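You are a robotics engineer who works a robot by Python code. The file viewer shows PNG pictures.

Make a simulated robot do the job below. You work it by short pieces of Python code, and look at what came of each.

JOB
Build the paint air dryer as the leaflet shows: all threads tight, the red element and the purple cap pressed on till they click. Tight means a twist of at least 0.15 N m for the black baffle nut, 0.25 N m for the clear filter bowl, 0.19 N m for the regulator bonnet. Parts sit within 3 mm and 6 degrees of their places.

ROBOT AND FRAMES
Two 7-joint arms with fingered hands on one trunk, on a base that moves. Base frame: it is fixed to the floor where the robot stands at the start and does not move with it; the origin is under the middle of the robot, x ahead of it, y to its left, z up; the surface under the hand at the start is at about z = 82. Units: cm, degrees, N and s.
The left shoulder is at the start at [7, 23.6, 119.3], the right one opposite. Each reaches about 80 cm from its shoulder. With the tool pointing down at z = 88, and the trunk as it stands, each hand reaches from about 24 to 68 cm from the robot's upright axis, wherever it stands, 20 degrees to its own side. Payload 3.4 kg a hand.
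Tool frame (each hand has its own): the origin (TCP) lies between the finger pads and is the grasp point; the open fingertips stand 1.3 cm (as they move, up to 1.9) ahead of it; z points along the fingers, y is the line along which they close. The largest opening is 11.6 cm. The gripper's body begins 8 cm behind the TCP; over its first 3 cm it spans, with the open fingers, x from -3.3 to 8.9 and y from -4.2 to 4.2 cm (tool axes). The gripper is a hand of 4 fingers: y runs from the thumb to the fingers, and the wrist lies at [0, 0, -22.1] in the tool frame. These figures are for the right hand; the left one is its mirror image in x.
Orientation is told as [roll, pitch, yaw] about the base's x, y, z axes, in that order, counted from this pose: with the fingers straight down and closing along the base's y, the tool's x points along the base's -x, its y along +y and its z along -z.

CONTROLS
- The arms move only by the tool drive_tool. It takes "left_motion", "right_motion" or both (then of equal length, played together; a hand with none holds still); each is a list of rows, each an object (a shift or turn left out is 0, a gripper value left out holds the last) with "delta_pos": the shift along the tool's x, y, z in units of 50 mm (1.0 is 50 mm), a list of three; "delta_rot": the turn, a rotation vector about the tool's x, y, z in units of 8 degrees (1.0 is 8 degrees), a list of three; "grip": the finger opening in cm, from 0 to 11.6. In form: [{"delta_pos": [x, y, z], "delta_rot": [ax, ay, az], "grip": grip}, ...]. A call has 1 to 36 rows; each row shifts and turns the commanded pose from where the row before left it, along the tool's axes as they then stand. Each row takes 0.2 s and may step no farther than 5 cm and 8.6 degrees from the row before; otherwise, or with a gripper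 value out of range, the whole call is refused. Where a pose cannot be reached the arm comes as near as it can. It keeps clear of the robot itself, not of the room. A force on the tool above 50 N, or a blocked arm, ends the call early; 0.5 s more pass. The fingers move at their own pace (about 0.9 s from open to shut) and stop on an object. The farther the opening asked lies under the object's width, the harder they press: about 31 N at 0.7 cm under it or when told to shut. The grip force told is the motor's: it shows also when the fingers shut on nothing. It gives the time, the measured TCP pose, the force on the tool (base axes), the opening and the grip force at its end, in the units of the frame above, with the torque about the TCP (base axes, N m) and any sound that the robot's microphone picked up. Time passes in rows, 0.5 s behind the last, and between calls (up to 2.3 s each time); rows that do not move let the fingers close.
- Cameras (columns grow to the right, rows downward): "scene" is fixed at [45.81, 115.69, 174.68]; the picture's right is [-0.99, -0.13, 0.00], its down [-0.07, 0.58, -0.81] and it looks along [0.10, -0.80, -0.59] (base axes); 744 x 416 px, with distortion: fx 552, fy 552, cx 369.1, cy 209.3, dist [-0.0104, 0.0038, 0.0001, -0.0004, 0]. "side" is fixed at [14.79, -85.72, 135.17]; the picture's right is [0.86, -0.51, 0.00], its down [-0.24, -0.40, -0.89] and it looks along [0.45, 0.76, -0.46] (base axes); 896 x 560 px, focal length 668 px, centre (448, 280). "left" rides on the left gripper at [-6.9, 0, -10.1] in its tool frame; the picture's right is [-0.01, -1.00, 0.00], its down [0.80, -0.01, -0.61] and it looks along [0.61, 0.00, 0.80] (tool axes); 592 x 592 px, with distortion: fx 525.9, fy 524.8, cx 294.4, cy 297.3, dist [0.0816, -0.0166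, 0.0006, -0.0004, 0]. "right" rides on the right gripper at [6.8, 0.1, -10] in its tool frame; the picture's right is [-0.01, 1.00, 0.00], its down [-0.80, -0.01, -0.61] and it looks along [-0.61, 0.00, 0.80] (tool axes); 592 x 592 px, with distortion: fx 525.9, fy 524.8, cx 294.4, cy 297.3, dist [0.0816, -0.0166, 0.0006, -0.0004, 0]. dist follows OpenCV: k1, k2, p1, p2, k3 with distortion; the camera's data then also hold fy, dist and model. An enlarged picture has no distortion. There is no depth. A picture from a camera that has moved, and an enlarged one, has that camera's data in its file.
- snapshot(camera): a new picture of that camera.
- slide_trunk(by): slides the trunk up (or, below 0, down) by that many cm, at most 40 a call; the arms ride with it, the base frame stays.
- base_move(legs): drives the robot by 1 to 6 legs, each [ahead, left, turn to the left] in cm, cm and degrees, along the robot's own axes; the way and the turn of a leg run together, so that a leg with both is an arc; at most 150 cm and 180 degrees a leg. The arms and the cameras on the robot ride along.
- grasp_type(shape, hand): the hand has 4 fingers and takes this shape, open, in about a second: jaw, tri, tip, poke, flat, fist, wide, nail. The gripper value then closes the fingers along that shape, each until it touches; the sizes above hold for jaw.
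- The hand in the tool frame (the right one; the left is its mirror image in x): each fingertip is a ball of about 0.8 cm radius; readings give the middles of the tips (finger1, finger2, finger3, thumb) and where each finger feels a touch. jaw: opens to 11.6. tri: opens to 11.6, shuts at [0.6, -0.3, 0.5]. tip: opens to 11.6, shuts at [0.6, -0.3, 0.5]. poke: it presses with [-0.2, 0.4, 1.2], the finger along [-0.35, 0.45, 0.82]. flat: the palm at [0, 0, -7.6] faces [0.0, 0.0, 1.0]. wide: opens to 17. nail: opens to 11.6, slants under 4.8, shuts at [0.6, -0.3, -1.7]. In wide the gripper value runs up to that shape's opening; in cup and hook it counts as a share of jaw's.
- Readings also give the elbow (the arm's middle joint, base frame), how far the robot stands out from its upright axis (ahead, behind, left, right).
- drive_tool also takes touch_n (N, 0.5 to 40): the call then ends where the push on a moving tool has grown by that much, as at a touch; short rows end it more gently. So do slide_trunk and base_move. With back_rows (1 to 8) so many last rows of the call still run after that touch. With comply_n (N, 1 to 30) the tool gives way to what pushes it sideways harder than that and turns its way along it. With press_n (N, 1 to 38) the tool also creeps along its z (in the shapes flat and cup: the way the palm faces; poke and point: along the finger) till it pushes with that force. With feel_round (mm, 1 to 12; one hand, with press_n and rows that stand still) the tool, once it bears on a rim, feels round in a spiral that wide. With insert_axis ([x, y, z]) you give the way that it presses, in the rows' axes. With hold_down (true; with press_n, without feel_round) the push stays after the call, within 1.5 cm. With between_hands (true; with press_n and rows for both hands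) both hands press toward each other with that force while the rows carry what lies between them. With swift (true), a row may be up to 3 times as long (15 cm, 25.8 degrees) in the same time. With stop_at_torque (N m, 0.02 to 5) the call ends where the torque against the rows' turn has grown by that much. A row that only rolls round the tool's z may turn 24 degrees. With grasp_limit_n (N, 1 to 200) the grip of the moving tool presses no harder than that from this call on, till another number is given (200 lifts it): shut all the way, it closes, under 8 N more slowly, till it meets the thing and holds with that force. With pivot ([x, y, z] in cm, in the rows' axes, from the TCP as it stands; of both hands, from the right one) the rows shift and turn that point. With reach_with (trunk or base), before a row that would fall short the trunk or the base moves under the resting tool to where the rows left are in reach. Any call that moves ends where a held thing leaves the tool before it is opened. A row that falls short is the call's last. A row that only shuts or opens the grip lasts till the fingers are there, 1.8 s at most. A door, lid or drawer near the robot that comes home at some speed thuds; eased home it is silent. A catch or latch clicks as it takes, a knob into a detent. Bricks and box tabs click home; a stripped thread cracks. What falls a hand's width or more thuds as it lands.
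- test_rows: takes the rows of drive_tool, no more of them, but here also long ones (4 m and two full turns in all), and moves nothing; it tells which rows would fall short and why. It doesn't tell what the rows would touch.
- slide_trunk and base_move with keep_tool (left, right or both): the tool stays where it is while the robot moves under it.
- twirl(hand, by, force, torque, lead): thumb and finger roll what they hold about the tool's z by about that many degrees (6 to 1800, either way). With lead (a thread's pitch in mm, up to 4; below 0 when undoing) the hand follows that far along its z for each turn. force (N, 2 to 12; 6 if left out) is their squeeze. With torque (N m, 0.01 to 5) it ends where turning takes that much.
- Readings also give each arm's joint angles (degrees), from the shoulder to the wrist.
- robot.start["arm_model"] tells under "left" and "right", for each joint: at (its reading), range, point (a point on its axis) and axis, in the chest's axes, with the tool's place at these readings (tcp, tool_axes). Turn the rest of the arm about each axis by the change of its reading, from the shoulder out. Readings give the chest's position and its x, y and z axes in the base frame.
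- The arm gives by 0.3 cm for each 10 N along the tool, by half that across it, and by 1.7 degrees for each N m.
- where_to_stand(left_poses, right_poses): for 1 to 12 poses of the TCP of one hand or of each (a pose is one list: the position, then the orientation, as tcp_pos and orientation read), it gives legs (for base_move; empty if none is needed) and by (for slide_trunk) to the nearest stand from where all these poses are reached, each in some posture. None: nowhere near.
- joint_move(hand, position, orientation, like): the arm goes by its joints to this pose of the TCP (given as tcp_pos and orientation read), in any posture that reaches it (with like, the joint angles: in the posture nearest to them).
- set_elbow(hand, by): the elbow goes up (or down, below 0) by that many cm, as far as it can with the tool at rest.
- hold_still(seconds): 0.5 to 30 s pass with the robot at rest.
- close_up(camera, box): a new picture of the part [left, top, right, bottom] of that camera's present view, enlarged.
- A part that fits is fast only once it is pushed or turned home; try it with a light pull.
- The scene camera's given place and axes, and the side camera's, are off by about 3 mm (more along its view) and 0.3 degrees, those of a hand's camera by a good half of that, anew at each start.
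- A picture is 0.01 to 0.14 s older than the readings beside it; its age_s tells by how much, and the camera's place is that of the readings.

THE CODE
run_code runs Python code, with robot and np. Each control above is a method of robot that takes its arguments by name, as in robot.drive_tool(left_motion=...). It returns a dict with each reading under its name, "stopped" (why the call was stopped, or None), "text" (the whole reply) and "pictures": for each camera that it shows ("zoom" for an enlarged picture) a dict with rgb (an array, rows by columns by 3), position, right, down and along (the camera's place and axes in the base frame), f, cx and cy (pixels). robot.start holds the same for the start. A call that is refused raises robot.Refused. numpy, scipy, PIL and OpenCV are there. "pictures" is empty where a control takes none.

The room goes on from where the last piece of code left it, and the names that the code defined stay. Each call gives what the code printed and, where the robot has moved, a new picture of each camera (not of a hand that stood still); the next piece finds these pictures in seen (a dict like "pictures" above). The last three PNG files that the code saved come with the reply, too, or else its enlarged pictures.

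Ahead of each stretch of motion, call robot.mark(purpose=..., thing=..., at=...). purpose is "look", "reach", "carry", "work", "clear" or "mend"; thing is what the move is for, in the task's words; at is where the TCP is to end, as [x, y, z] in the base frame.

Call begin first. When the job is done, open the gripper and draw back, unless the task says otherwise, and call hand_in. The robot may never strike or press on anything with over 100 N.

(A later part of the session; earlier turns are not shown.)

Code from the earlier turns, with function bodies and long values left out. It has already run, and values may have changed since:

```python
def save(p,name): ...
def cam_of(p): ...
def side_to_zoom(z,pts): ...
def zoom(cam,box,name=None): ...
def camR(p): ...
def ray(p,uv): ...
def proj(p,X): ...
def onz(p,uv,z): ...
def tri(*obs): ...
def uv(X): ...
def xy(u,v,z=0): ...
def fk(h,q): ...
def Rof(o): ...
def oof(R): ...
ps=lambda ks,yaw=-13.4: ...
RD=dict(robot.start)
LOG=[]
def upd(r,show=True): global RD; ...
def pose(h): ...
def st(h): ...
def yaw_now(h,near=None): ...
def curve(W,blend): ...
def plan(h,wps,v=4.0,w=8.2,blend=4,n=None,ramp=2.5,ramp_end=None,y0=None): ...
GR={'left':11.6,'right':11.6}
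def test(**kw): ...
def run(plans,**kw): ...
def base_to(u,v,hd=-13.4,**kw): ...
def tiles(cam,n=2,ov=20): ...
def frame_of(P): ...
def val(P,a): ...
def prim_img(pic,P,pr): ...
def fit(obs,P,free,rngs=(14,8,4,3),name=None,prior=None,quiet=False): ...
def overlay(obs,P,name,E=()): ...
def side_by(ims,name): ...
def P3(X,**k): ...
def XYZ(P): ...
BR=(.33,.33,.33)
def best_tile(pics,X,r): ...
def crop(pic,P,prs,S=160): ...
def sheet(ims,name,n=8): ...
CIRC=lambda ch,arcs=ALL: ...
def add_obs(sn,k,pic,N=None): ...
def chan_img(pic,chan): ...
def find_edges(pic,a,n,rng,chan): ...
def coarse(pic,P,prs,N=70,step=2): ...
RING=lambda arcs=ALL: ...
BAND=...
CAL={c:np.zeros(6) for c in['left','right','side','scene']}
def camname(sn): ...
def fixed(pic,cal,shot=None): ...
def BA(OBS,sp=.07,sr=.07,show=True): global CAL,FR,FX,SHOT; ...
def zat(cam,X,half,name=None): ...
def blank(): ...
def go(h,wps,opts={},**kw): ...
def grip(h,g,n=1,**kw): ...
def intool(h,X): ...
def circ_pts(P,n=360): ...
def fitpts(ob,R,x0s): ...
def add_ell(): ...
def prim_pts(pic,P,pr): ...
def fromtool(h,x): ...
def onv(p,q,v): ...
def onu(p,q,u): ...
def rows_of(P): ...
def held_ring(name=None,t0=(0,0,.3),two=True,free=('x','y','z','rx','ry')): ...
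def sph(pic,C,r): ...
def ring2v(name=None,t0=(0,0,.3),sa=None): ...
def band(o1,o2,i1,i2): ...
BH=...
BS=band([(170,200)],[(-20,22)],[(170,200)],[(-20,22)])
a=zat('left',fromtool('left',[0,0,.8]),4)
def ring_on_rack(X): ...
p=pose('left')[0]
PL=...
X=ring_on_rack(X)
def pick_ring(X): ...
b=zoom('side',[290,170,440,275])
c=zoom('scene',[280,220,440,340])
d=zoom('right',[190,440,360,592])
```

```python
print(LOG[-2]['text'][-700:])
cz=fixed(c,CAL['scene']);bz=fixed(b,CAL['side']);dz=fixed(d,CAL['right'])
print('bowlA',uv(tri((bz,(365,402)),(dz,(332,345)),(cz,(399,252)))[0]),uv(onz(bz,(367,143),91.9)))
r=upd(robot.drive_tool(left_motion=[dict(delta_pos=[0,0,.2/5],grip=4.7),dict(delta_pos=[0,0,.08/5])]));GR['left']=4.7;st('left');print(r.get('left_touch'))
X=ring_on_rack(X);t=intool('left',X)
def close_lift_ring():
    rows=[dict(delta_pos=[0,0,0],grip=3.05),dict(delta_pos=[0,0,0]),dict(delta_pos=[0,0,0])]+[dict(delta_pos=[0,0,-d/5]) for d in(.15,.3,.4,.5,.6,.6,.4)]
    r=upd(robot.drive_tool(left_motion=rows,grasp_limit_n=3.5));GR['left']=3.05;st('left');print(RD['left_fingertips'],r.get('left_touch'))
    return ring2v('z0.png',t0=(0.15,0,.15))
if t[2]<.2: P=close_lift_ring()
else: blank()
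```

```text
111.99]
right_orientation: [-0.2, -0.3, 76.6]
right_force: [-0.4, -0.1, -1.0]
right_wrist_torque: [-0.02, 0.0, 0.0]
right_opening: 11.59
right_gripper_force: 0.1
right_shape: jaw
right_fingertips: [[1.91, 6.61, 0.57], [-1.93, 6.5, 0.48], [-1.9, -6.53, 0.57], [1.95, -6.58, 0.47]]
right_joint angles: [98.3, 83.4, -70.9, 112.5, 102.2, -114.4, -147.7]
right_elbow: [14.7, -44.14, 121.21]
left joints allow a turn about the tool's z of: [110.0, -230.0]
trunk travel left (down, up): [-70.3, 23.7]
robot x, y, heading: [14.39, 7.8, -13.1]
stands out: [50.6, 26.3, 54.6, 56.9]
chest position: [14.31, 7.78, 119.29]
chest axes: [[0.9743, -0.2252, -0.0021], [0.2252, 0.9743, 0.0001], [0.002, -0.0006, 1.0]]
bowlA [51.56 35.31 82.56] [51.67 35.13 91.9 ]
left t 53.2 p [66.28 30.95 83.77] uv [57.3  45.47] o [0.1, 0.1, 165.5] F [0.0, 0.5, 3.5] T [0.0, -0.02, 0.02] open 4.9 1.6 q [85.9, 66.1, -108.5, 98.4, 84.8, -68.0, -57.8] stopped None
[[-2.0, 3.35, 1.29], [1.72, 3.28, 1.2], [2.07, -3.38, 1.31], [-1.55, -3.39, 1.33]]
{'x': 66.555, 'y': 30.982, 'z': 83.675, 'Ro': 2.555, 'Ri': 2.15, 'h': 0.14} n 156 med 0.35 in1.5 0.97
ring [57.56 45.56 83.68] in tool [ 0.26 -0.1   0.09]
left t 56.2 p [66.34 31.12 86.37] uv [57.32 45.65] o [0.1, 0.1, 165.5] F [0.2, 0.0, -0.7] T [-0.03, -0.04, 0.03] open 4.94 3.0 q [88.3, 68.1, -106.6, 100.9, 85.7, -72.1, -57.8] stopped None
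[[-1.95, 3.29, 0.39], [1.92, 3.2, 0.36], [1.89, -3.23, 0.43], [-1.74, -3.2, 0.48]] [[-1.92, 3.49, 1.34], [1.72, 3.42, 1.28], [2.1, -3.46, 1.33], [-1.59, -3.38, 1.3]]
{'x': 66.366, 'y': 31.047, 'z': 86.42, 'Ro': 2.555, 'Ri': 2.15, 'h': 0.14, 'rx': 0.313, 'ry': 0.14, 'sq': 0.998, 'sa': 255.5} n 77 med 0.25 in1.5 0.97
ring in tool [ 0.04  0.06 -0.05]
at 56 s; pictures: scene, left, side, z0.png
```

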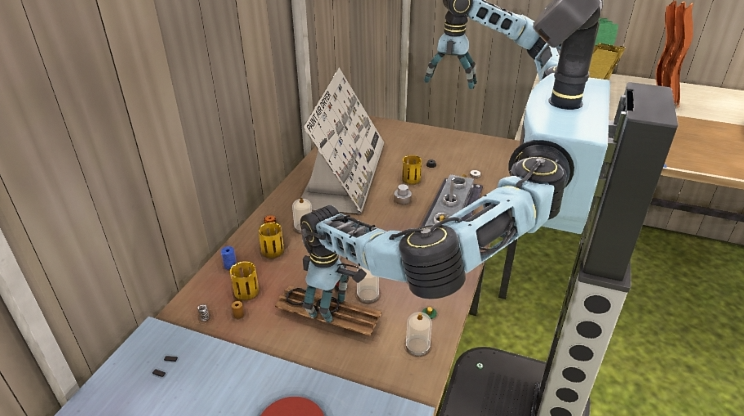

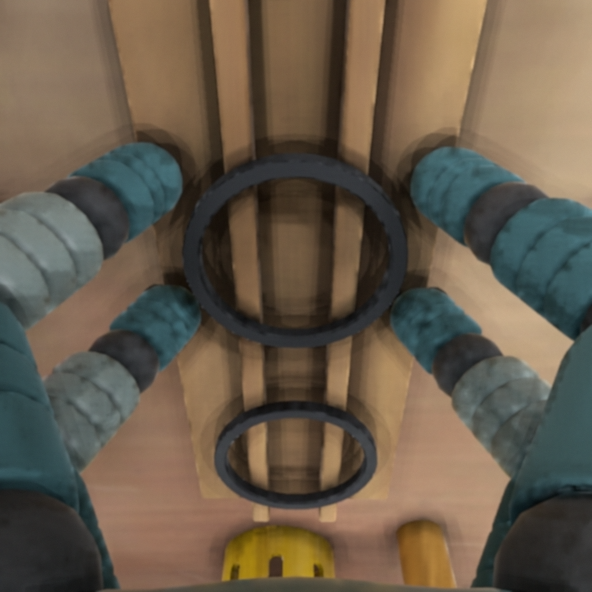

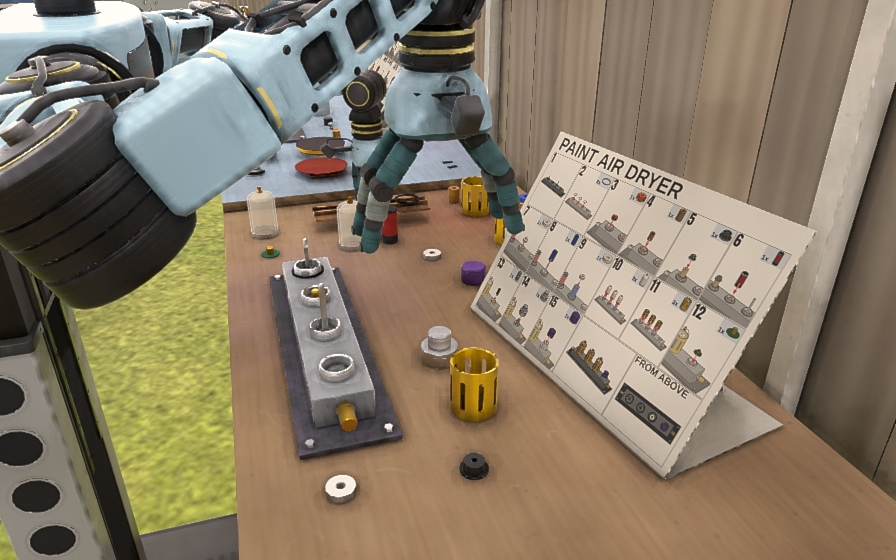

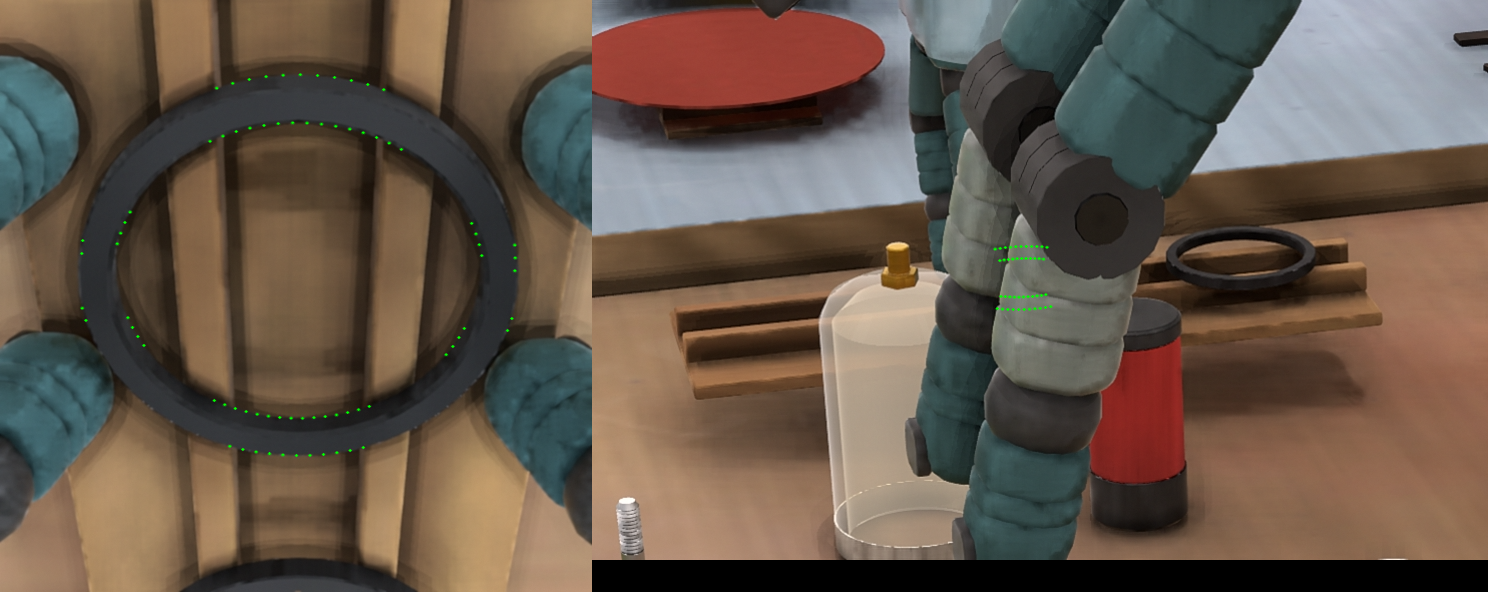

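```python
robot.mark(purpose="mend",thing="O-ring rack",at=[66.3,30.95,83.8])
p=pose('left')[0]
r=go('left',[([66.3,30.98,83.82],0)],v=.6,ramp=1,ramp_end=2.5);print(r.get('left_touch'))
r=upd(robot.drive_tool(left_motion=[dict(delta_pos=[0,0,0],grip=5.7),dict(delta_pos=[0,0,-.3/5]),dict(delta_pos=[0,0,-.2/5])]));GR['left']=5.7;st('left');print(r.get('left_touch'))
X=ring_on_rack(FX['ring2']);X3=ring_on_rack(FX['ring3'])
save(zat('side',FX['ring2'],7),'z0.png')
```

```text
left t 58.0 p [66.26 30.82 83.96] uv [57.31 45.34] o [0.1, 0.0, 165.5] F [-0.3, 1.1, -0.5] T [0.01, -0.03, -0.04] open 4.94 3.6 q [85.2, 66.3, -107.2, 98.9, 84.4, -68.8, -57.4] stopped None
   err [-0.04 -0.16  0.14] rows 7
[[-1.95, 3.46, 1.28], [1.67, 3.39, 1.24], [2.15, -3.52, 1.26], [-1.61, -3.35, 1.31]]
left t 59.5 p [66.23 30.75 84.43] uv [57.3  45.26] o [0.1, 0.1, 165.5] F [0.9, 0.0, 0.5] T [0.0, 0.0, -0.01] open 5.61 0.0 q [85.6, 66.6, -106.9, 99.2, 84.6, -69.5, -57.5] stopped None
None
{'x': 66.344, 'y': 30.686, 'z': 83.587, 'Ro': 2.555, 'Ri': 2.15, 'h': 0.14} n 156 med 0.33 in1.5 0.97
ring [57.43 45.23 83.59] in tool [0.13 0.03 0.84]
{'x': 73.604, 'y': 28.886, 'z': 83.55, 'Ro': 2.555, 'Ri': 2.15, 'h': 0.14} n 156 med 0.43 in1.5 0.97
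ring [64.91 45.16 83.55] in tool [ 7.6  -0.04  0.89]
at 59 s; pictures: scene, left, side, z0.png
```

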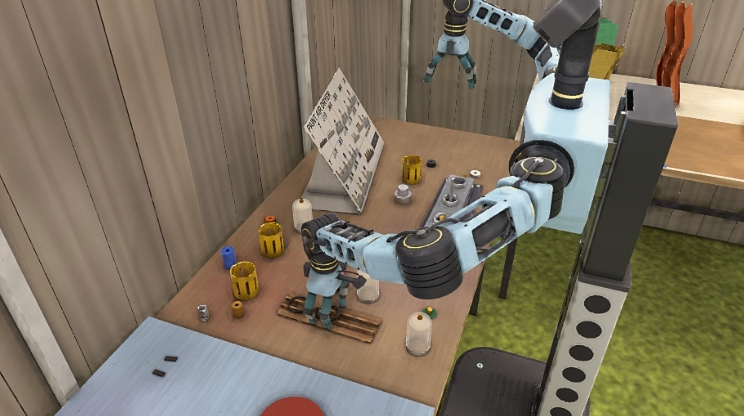

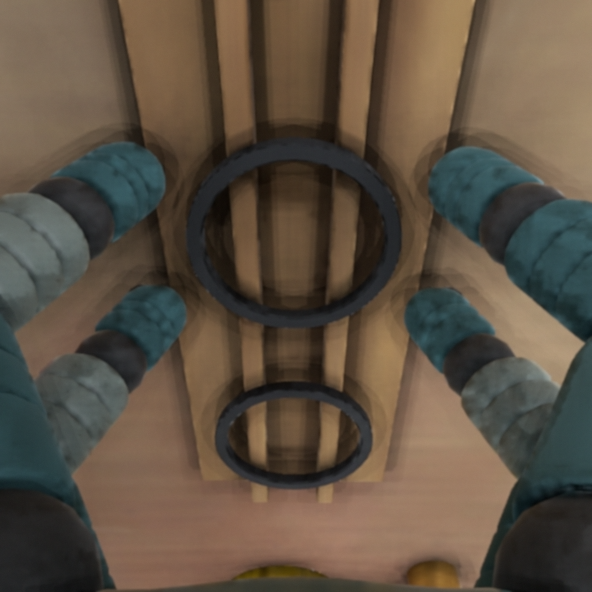

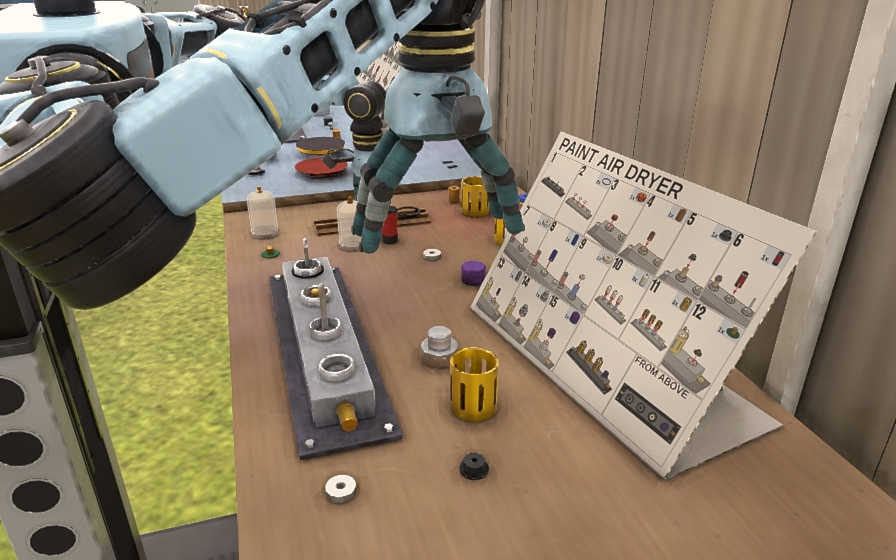

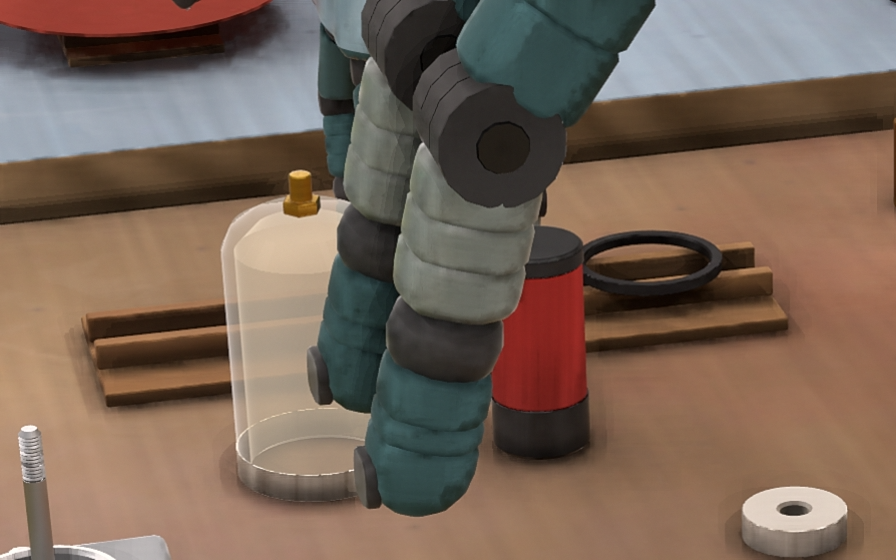

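```python
robot.mark(purpose="reach",thing="O-ring",at=[X[0],X[1],83.8])
r=upd(robot.drive_tool(left_motion=[dict(delta_pos=[0,0,0],grip=4.15),dict(delta_pos=[0,0,.45/5]),dict(delta_pos=[0,0,.3/5])]));GR['left']=4.15;st('left');print(RD['left_fingertips'],r.get('left_touch'))
X=ring_on_rack(X);t=intool('left',X)
def close_ring():
    r=upd(robot.drive_tool(left_motion=[dict(delta_pos=[0,0,-.05/5],grip=2.95)]+[dict(delta_pos=[0,0,0])]*3,grasp_limit_n=5));GR['left']=2.95;st('left');print(RD['left_fingertips'],r.get('left_touch'))
    return abs(RD['left_fingertips'][0][1])<2.4
def lift_ring():
    rows=[dict(delta_pos=[0,0,0],grip=3.3)]+[dict(delta_pos=[0,0,-d/5]) for d in(.2,.3,.4,.5,.5,.4)]
    r=upd(robot.drive_tool(left_motion=rows,grasp_limit_n=2));GR['left']=3.3;st('left');print(RD['left_fingertips'],r.get('left_touch'))
    return ring2v('z0.png',t0=(0.15,0,.15))
blank()
if t[2]<.2 and close_ring():
    robot.mark(purpose="carry",thing="O-ring",at=[42.13,-2.37,88.3]);P=lift_ring()
```

```text
left t 61.1 p [66.38 30.6  83.78] uv [57.48 45.15] o [0.0, 0.1, 165.5] F [0.7, 0.2, 3.6] T [0.02, -0.02, -0.03] open 4.17 0.0 q [84.8, 66.0, -107.0, 98.6, 84.3, -68.7, -57.4] stopped None
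[[-1.87, 2.85, 0.4], [1.88, 2.91, 0.33], [1.97, -2.87, 0.41], [-1.86, -2.76, 0.38]] [[-2.05, 3.13, 1.31], [1.68, 3.06, 1.39], [1.83, -3.05, 1.34], None]
{'x': 66.358, 'y': 30.758, 'z': 83.724, 'Ro': 2.555, 'Ri': 2.15, 'h': 0.14} n 143 med 0.35 in1.5 0.94
ring [57.42 45.3  83.72] in tool [-0.06 -0.15  0.06]
left t 62.6 p [66.28 30.72 83.76] uv [57.36 45.24] o [0.0, 0.1, 165.6] F [1.1, -0.2, 2.9] T [0.02, -0.01, 0.03] open 2.96 3.1 q [84.8, 66.1, -107.0, 98.7, 84.2, -68.7, -57.3] stopped None
[[-1.88, 2.11, 0.44], [1.87, 1.94, 0.31], [1.88, -2.1, 0.48], [-1.76, -2.08, 0.44]] [[-1.82, 1.64, 0.57], [1.79, 1.56, 0.31], [1.8, -1.78, 0.7], [-1.87, -1.84, 0.65]]
left t 64.5 p [66.34 30.79 85.93] uv [57.4  45.33] o [0.1, 0.1, 165.5] F [0.4, -0.5, -0.4] T [-0.04, 0.0, 0.03] open 3.21 0.0 q [86.7, 67.8, -105.4, 100.7, 85.1, -71.9, -57.5] stopped None
[[-1.93, 2.09, 0.3], [1.92, 2.06, 0.43], [1.98, -2.3, 0.41], [-1.88, -2.15, 0.35]] None
{'x': 66.556, 'y': 30.93, 'z': 85.815, 'Ro': 2.555, 'Ri': 2.15, 'h': 0.14, 'rx': 4.031, 'ry': -2.141, 'sq': 1.032, 'sa': 255.5} n 70 med 0.45 in1.5 0.91
ring in tool [ 0.17 -0.19  0.12]
at 65 s; pictures: scene, left, side, n.png, z0.png
```

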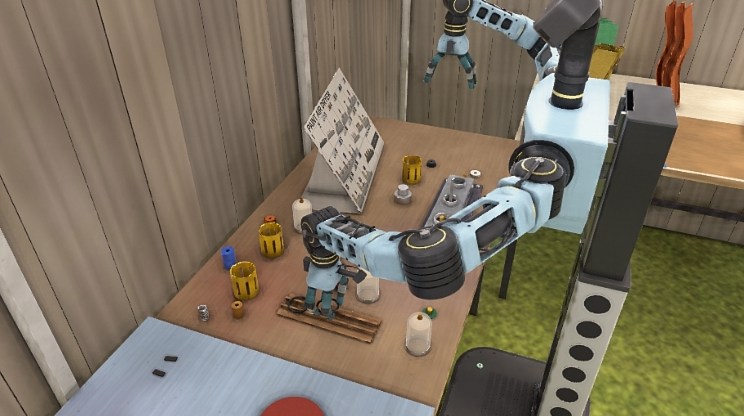

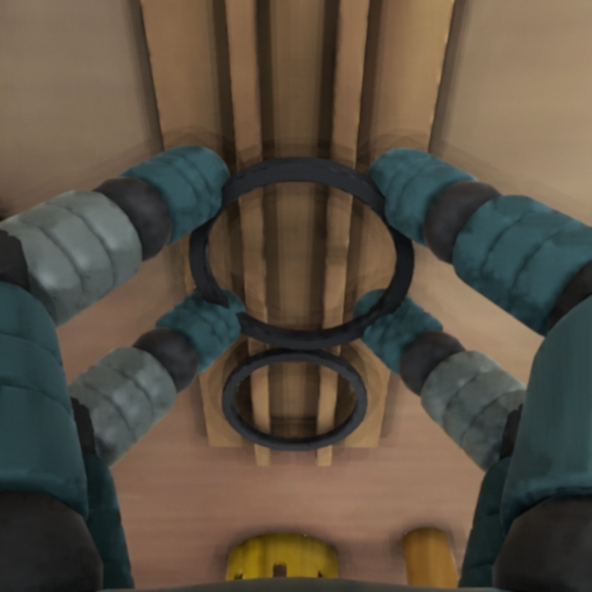

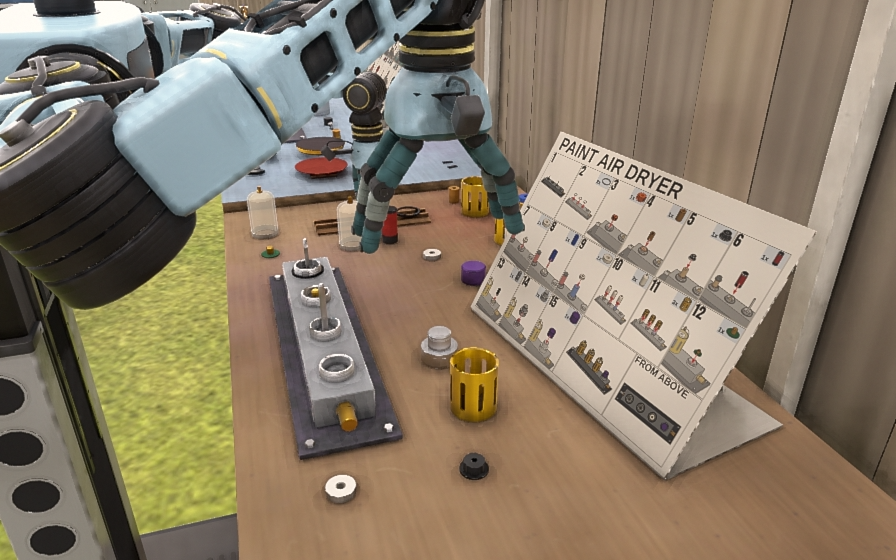

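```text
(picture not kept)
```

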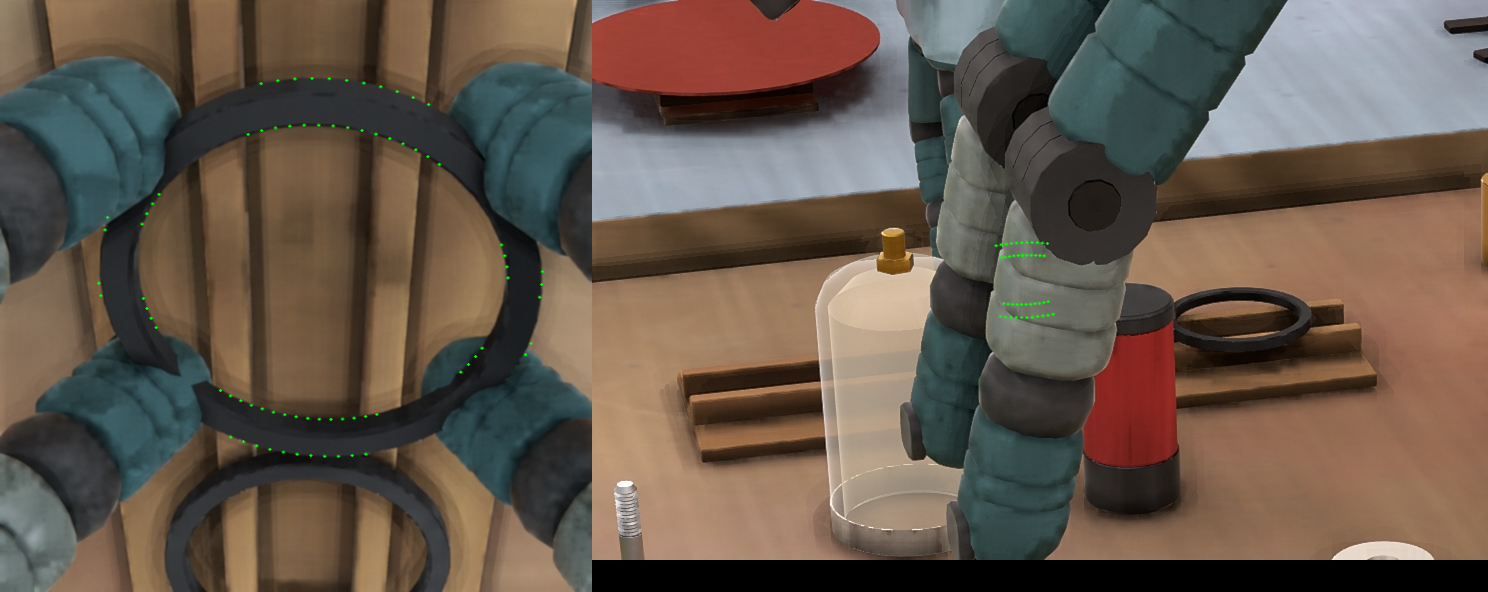

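```python
def carry(h,Q,zh,ztop,dyaw=0,v=3.5,blend=(3,2.5),g=None,ramp=2.5):
    p=pose(h)[0]
    PL=plan(h,[([p[0],p[1],ztop],0),([Q[0],Q[1],ztop],dyaw,g),([Q[0],Q[1],zh],dyaw)],v=v,blend=list(blend),ramp=ramp,ramp_end=3)
    t=test(**{h:PL})
    if not t.startswith('every row'): print(t);raise Exception('reach')
    return run({h:PL})
def port_fit(a,X,arcs=[(-25,26),(100,170),(192,262)],free=('x','y','z'),name=None):
    prs=[(('circ','R',0,arcs),BR)]
    P=coarse(a,P3(X,R=2.0),prs,N=16)
    P=fit([(a,prs)],P,list(free),rngs=(8,5,3),name=name);print('port',uv(XYZ(P)));return P,prs
def ring_over(k):
    X=fromtool('left',[0,0,1.3]);a=zat('left',X,4);b=zat('side',X,3)
    Pr=coarse(a,P3(fromtool('left',[0.15,0,.15]),Ro=2.555,Ri=2.15,h=.14,rx=0,ry=0,sq=.96,sa=yaw_now('left')+90),BH,N=30)
    Pr=fit([(a,BH)],Pr,['x','y','z','sq'],rngs=(16,10,5),quiet=True)
    Pr=fit([(a,BH),(b,BS)],Pr,['x','y','z','rx','ry','sq'],rngs=(8,4,3));print('ring',uv(XYZ(Pr)),intool('left',XYZ(Pr)))
    Pp,prs=port_fit(a,FX[k])
    overlay([(a,BH),(b,BS)],Pr,'z0.png');overlay([(a,prs)],Pp,'z1.png')
    return XYZ(Pp)-XYZ(Pr)
r=carry('left',FX['P2'],90.4,98,v=3.3,ramp=3);print(RD['left_fingertips'],r.get('left_touch'))
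dd=ring_over('P2');print(uv(dd))
```

```text
left t 70.0 p [42.08 -2.57 90.41] uv [41.53  7.25] o [-0.1, -0.5, 165.5] F [-0.4, -0.9, -0.6] T [0.01, -0.03, 0.02] open 3.21 0.1 q [90.1, 10.1, -103.2, 114.5, 84.9, -78.1, 13.5] stopped None
   err [-0.05 -0.2   0.01] rows 21
[[-1.93, 2.09, 0.3], [1.92, 2.06, 0.43], [1.98, -2.3, 0.41], [-1.88, -2.15, 0.35]] None
{'x': 42.268, 'y': -2.367, 'z': 90.369, 'Ro': 2.555, 'Ri': 2.15, 'h': 0.14, 'rx': 5.263, 'ry': 0.256, 'sq': 1.009, 'sa': 255.5} n 98 med 0.32 in1.5 0.93
ring [41.67  7.49 90.37] [ 0.13 -0.24  0.04]
{'x': 42.113, 'y': -2.308, 'z': 88.273, 'R': 2.0} n 48 med 0.21 in1.5 0.92
port [41.5   7.51 88.27]
[-0.16  0.02 -2.1 ]
at 70 s; pictures: scene, left, side, z0.png, z1.png
```

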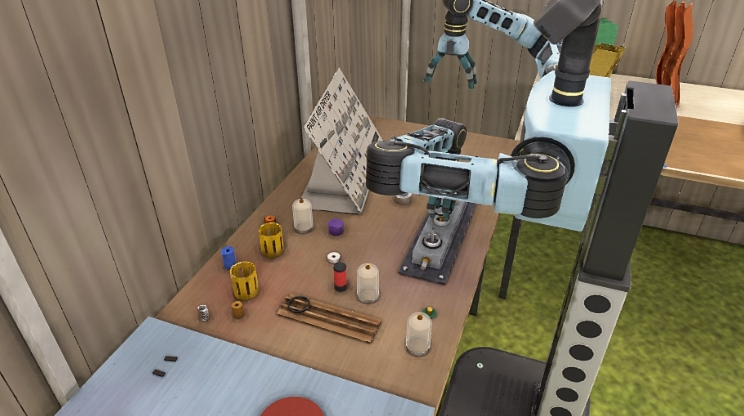

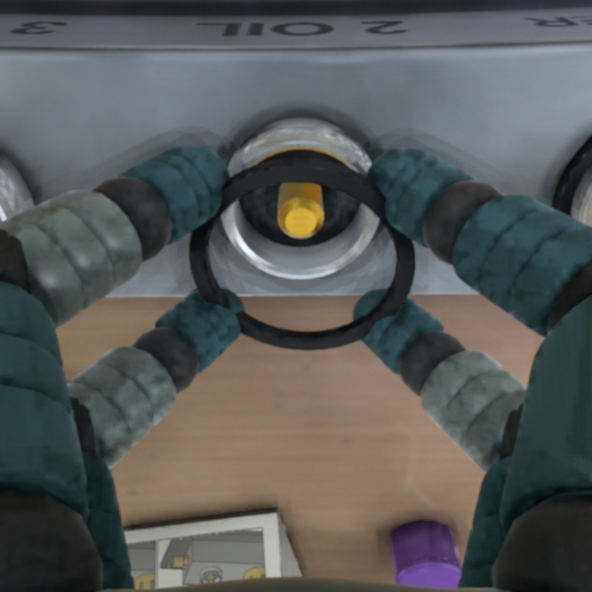

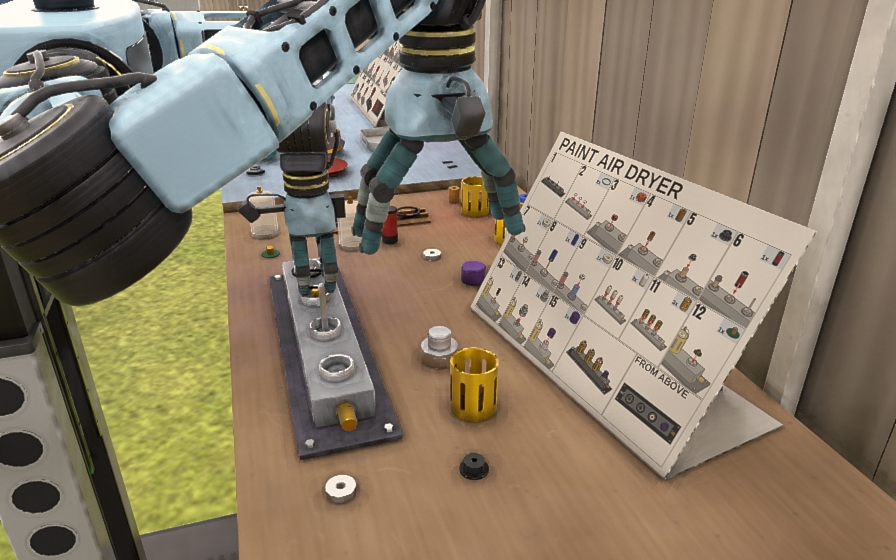

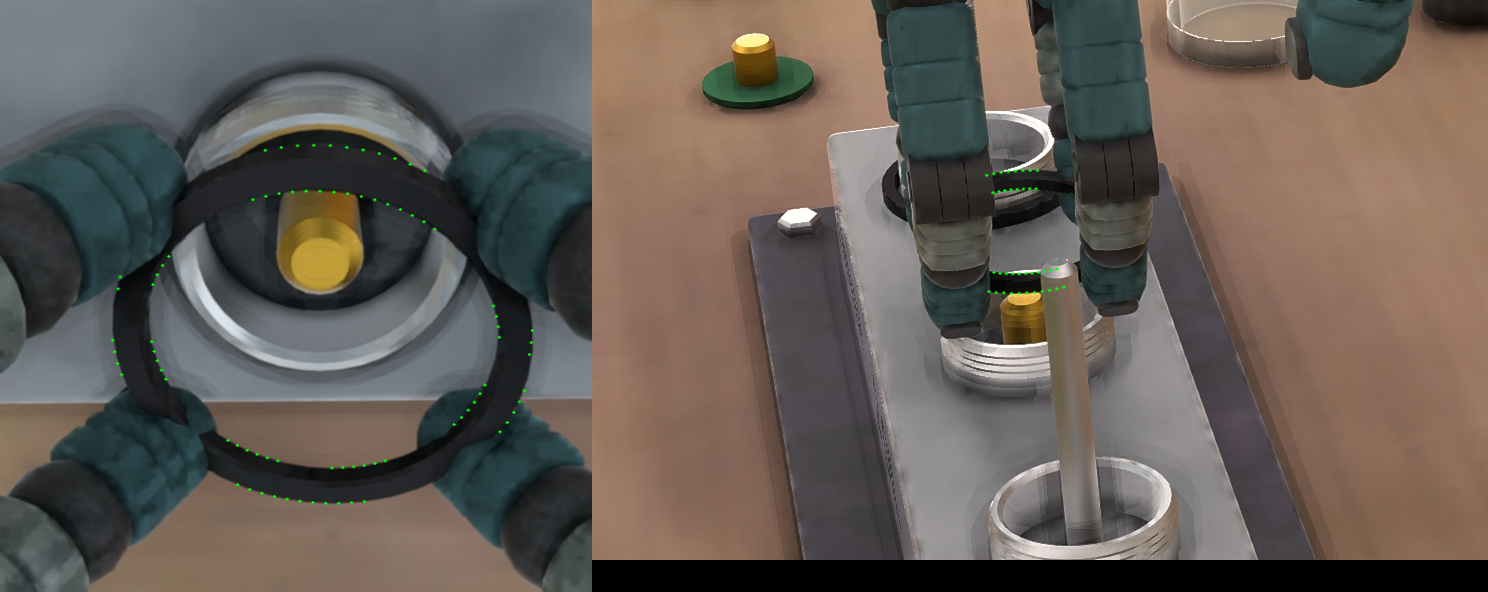

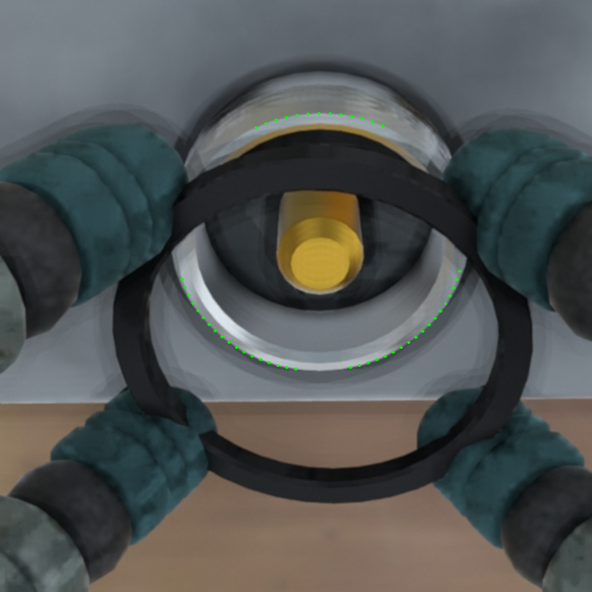

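```python
p=pose('left')[0];T=p+dd+xy(0,.05,0);T[2]=88.3
r=go('left',[([T[0],T[1],89.6],0),(T,0)],v=.6,blend=.3,ramp=1,ramp_end=1.5);print(RD['left_fingertips'],r.get('left_touch'))
a=zat('left',fromtool('left',[0,0,.3]),4);b=zat('side',fromtool('left',[0,0,.3]),3)
side_by([a,b],'z0.png')
```

```text
left t 71.4 p [41.96 -2.28 88.28] uv [41.35  7.51] o [-0.1, 0.1, 165.6] F [0.3, -0.8, -0.5] T [-0.02, 0.0, 0.0] open 3.22 0.1 q [88.3, 10.0, -105.7, 114.5, 81.4, -76.3, 14.4] stopped None
   err [ 0.02  0.18 -0.02] rows 5
[[-1.93, 2.09, 0.3], [1.92, 2.06, 0.43], [1.98, -2.3, 0.41], [-1.88, -2.15, 0.35]] None
at 71 s; pictures: scene, left, side, z0.png
```

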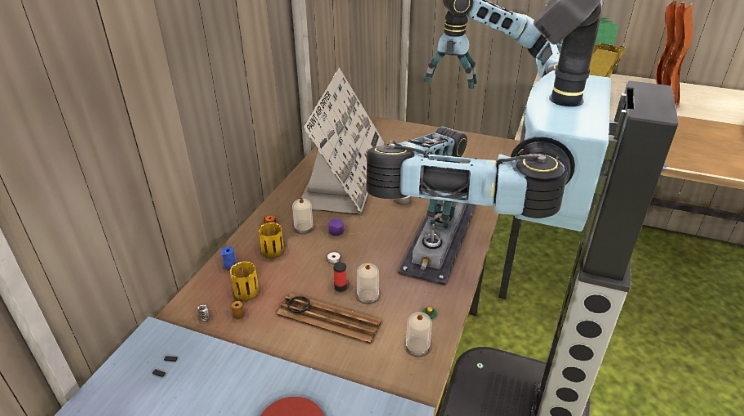

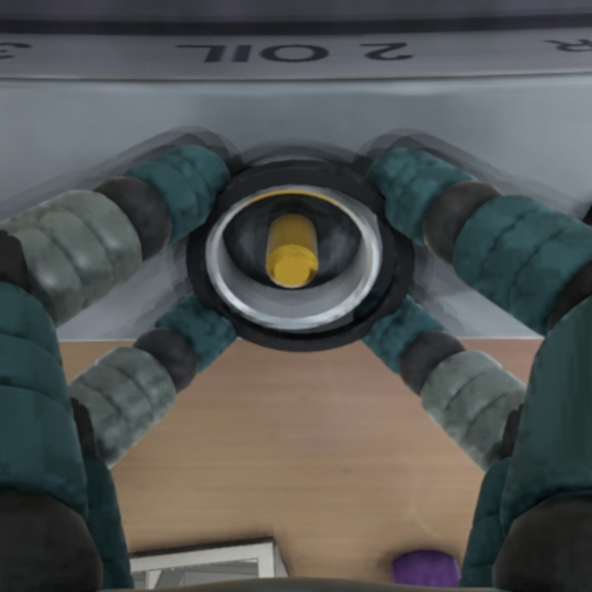

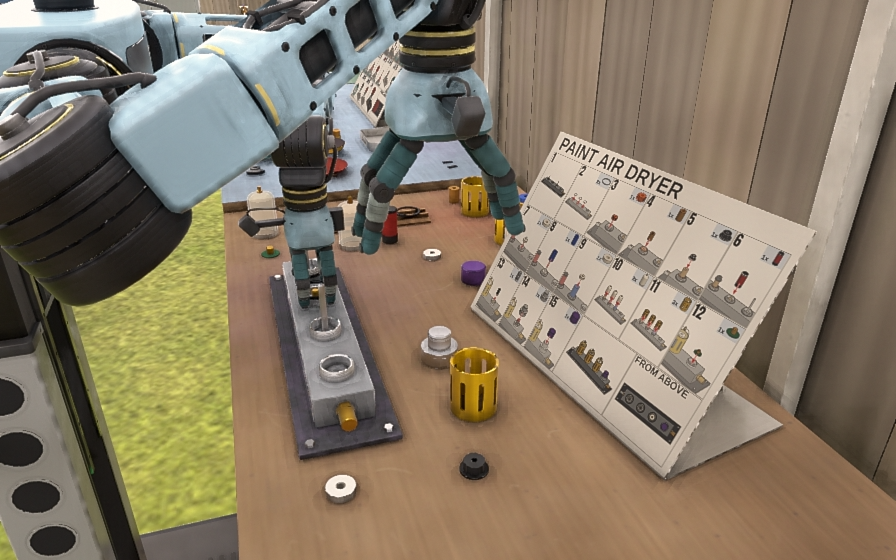

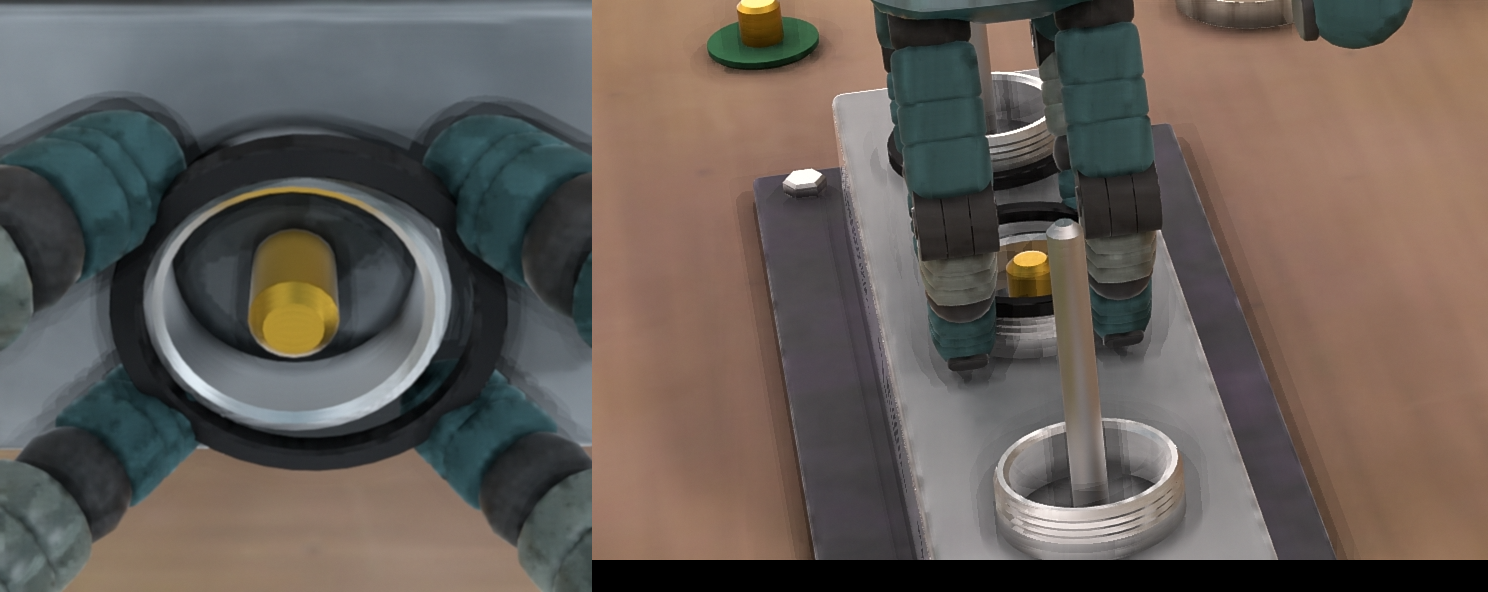

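```python
robot.mark(purpose="clear",thing="O-ring",at=list(pose('left')[0]))
r=grip('left',4.9)
a=zat('left',fromtool('left',[0,0,.8]),4);b=zat('side',fromtool('left',[0,0,.3]),3)
side_by([a,b],'z0.png')
```

```text
left t 72.2 p [41.97 -2.25 88.27] uv [41.35  7.54] o [-0.1, 0.1, 165.6] F [-0.4, -0.1, 0.9] T [0.0, 0.01, 0.02] open 4.83 0.1 q [88.3, 10.0, -105.7, 114.5, 81.4, -76.3, 14.4] stopped None
  tips [[-1.89, 3.23, 0.36], [1.91, 3.22, 0.54], [1.81, -3.18, 0.55], [-1.79, -3.19, 0.55]]
at 72 s; pictures: scene, left, side, z0.png
```

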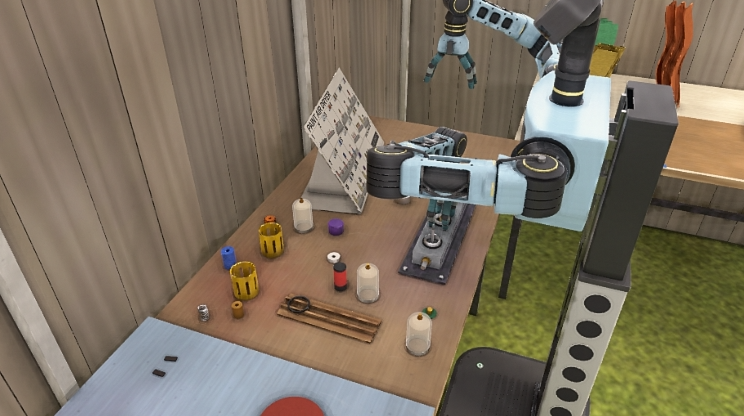

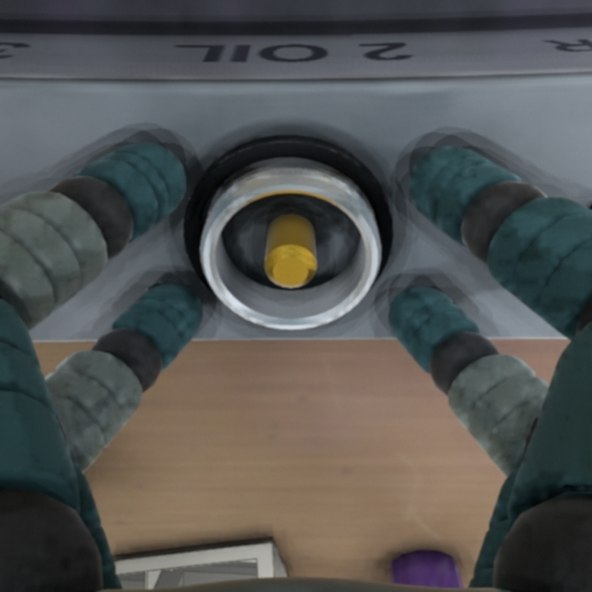

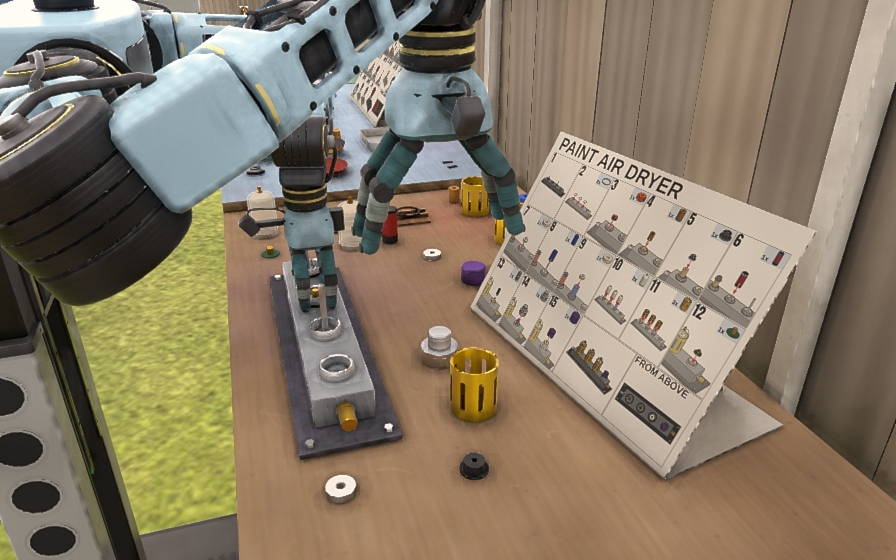

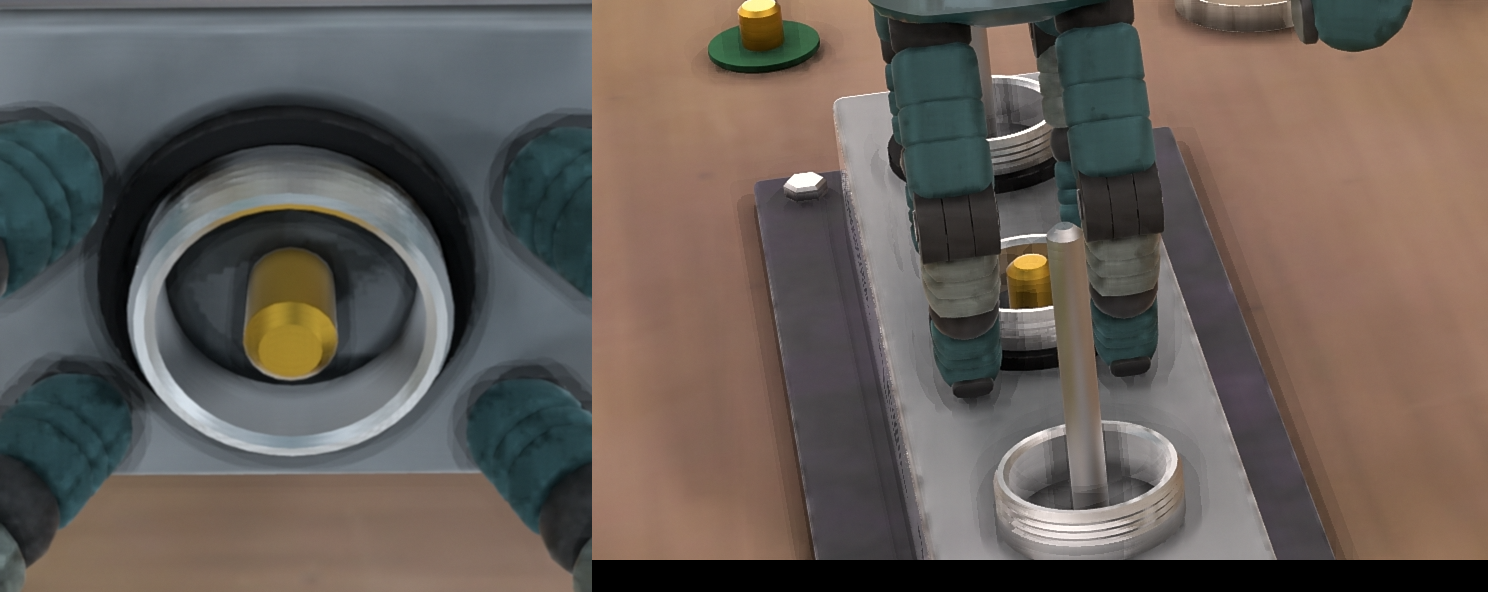

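```python
X=xy(64.95,45.22,83.62)
robot.mark(purpose="reach",thing="O-ring",at=[X[0],X[1],83.8])
r=carry('left',X,85.8,98,v=4.2,g=4.2,blend=(3,5),ramp=2)
X=ring_on_rack(X);t=intool('left',X)
T=fromtool('left',[t[0]-.08,t[1],t[2]+.05])
r=go('left',[([T[0],T[1],85.0],0),(T,0)],v=.7,blend=.3,ramp=1,ramp_end=1.5);print(RD['left_fingertips'],r.get('left_touch'))
X=ring_on_rack(X);t=intool('left',X)
blank()
if t[2]<.17 and abs(t[0]-.08)<.25 and abs(t[1])<.25 and close_ring():
    robot.mark(purpose="carry",thing="O-ring",at=[39.94,-11.62,88.3]);P=lift_ring()
```

```text
left t 76.9 p [73.77 28.96 86.05] uv [65.05 45.27] o [0.0, 0.1, 165.6] F [-0.5, -0.7, -0.4] T [-0.01, 0.01, 0.0] open 4.17 0.0 q [85.2, 53.0, -103.0, 77.9, 90.6, -72.7, -66.3] stopped None
   err [0.11 0.02 0.25] rows 18
{'x': 73.708, 'y': 28.974, 'z': 83.577, 'Ro': 2.555, 'Ri': 2.15, 'h': 0.14} n 152 med 0.34 in1.5 0.99
ring [64.99 45.27 83.58] in tool [-0.07  0.    2.47]
left t 78.3 p [73.56 28.93 83.81] uv [64.85 45.19] o [-0.1, 0.1, 165.6] F [0.6, 0.6, 9.1] T [0.0, 0.01, -0.01] open 4.23 0.1 q [82.4, 51.6, -103.1, 75.8, 89.9, -70.2, -66.7] stopped None
   err [-0.07 -0.06  0.28] rows 5
[[-1.94, 2.85, 0.41], [1.91, 2.9, 0.56], [1.88, -2.89, 0.5], [-1.81, -2.86, 0.56]] [[-1.83, 3.18, 1.36], [1.81, 3.18, 1.34], [1.76, -3.13, 1.42], [-2.12, -3.12, 1.29]]
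{'x': 73.7, 'y': 28.92, 'z': 83.634, 'Ro': 2.555, 'Ri': 2.15, 'h': 0.14} n 146 med 0.41 in1.5 0.96
ring [64.99 45.21 83.63] in tool [ 0.14 -0.03  0.18]
at 78 s; pictures: scene, left, side, n.png
```

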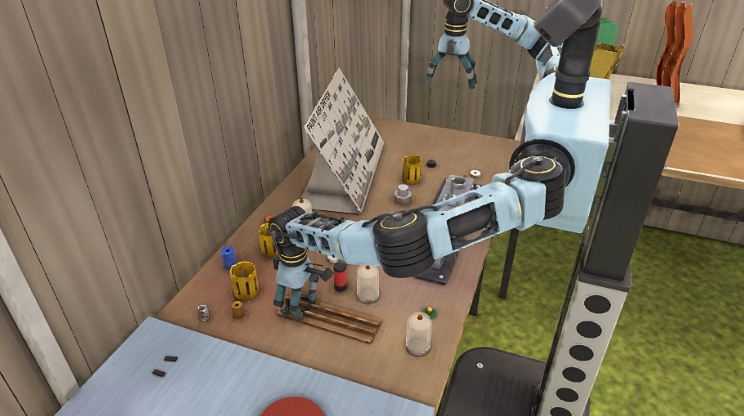

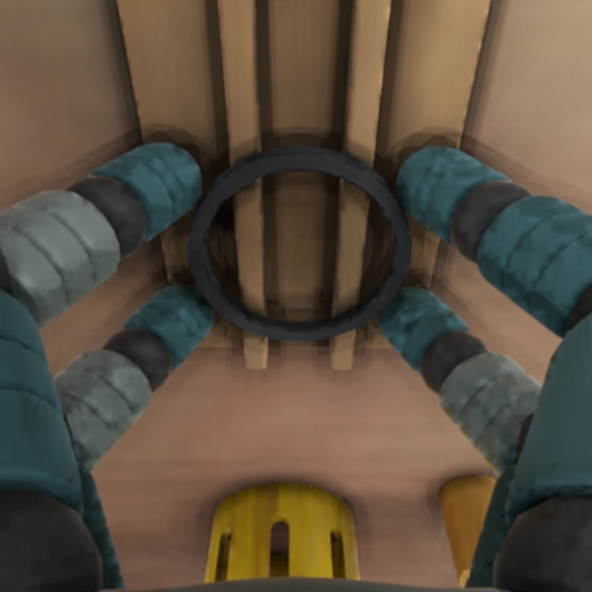

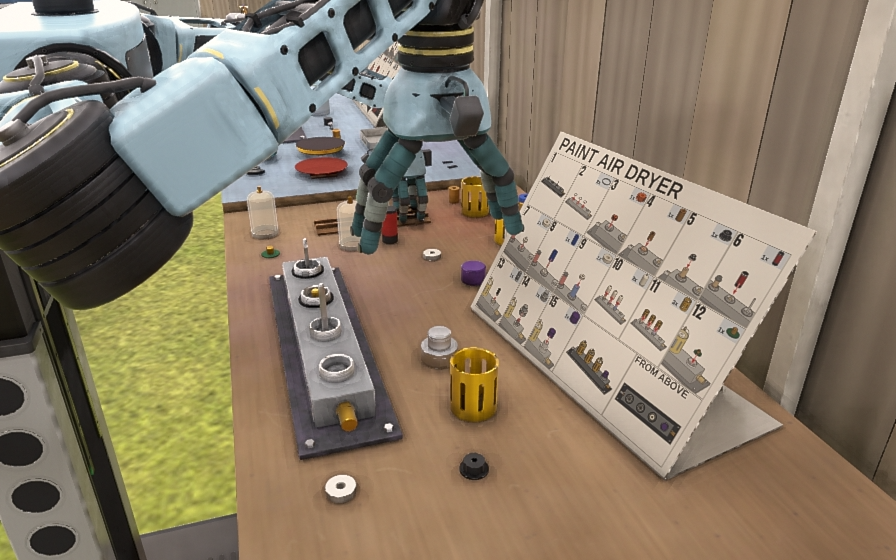

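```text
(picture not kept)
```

```python
r=upd(robot.drive_tool(left_motion=[dict(delta_pos=[0,0,-.2/5]),dict(delta_pos=[0,0,0],grip=2.95)]+[dict(delta_pos=[0,0,0])]*3,grasp_limit_n=5));GR['left']=2.95;st('left');print(RD['left_fingertips'],r.get('left_touch'))
if abs(RD['left_fingertips'][0][1])<2.4:
    robot.mark(purpose="carry",thing="O-ring",at=[39.94,-11.62,88.3]);P=lift_ring()
```

```text
left t 79.6 p [73.76 28.86 83.75] uv [65.06 45.17] o [-0.2, 0.0, 165.6] F [0.7, 1.2, 4.8] T [0.01, -0.01, 0.0] open 3.2 5.2 q [82.4, 51.6, -103.1, 76.0, 89.7, -70.3, -66.4] stopped None
[[-1.93, 2.15, 0.27], [1.92, 2.07, 0.26], [1.92, -2.15, 0.47], [-1.78, -2.17, 0.4]] [[-1.78, 1.58, 0.59], [1.8, 1.71, 0.49], [1.84, -1.85, 0.71], [-1.94, -1.92, 0.64]]
left t 82.3 p [73.57 28.9  85.87] uv [64.87 45.16] o [-0.1, 0.0, 165.6] F [-0.2, -0.6, 1.2] T [0.02, 0.02, 0.03] open 3.28 0.1 q [84.3, 53.1, -102.0, 78.3, 89.9, -73.0, -65.9] stopped None
[[-1.9, 2.3, 0.3], [1.88, 2.22, 0.25], [1.92, -2.15, 0.47], [-1.78, -2.17, 0.4]] None
{'x': 73.749, 'y': 28.857, 'z': 85.835, 'Ro': 2.555, 'Ri': 2.15, 'h': 0.14, 'rx': 2.476, 'ry': -0.83, 'sq': 1.013, 'sa': 255.6} n 94 med 0.63 in1.5 0.76
ring in tool [ 0.18 -0.    0.03]
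at 82 s; pictures: scene, left, side, z0.png
```

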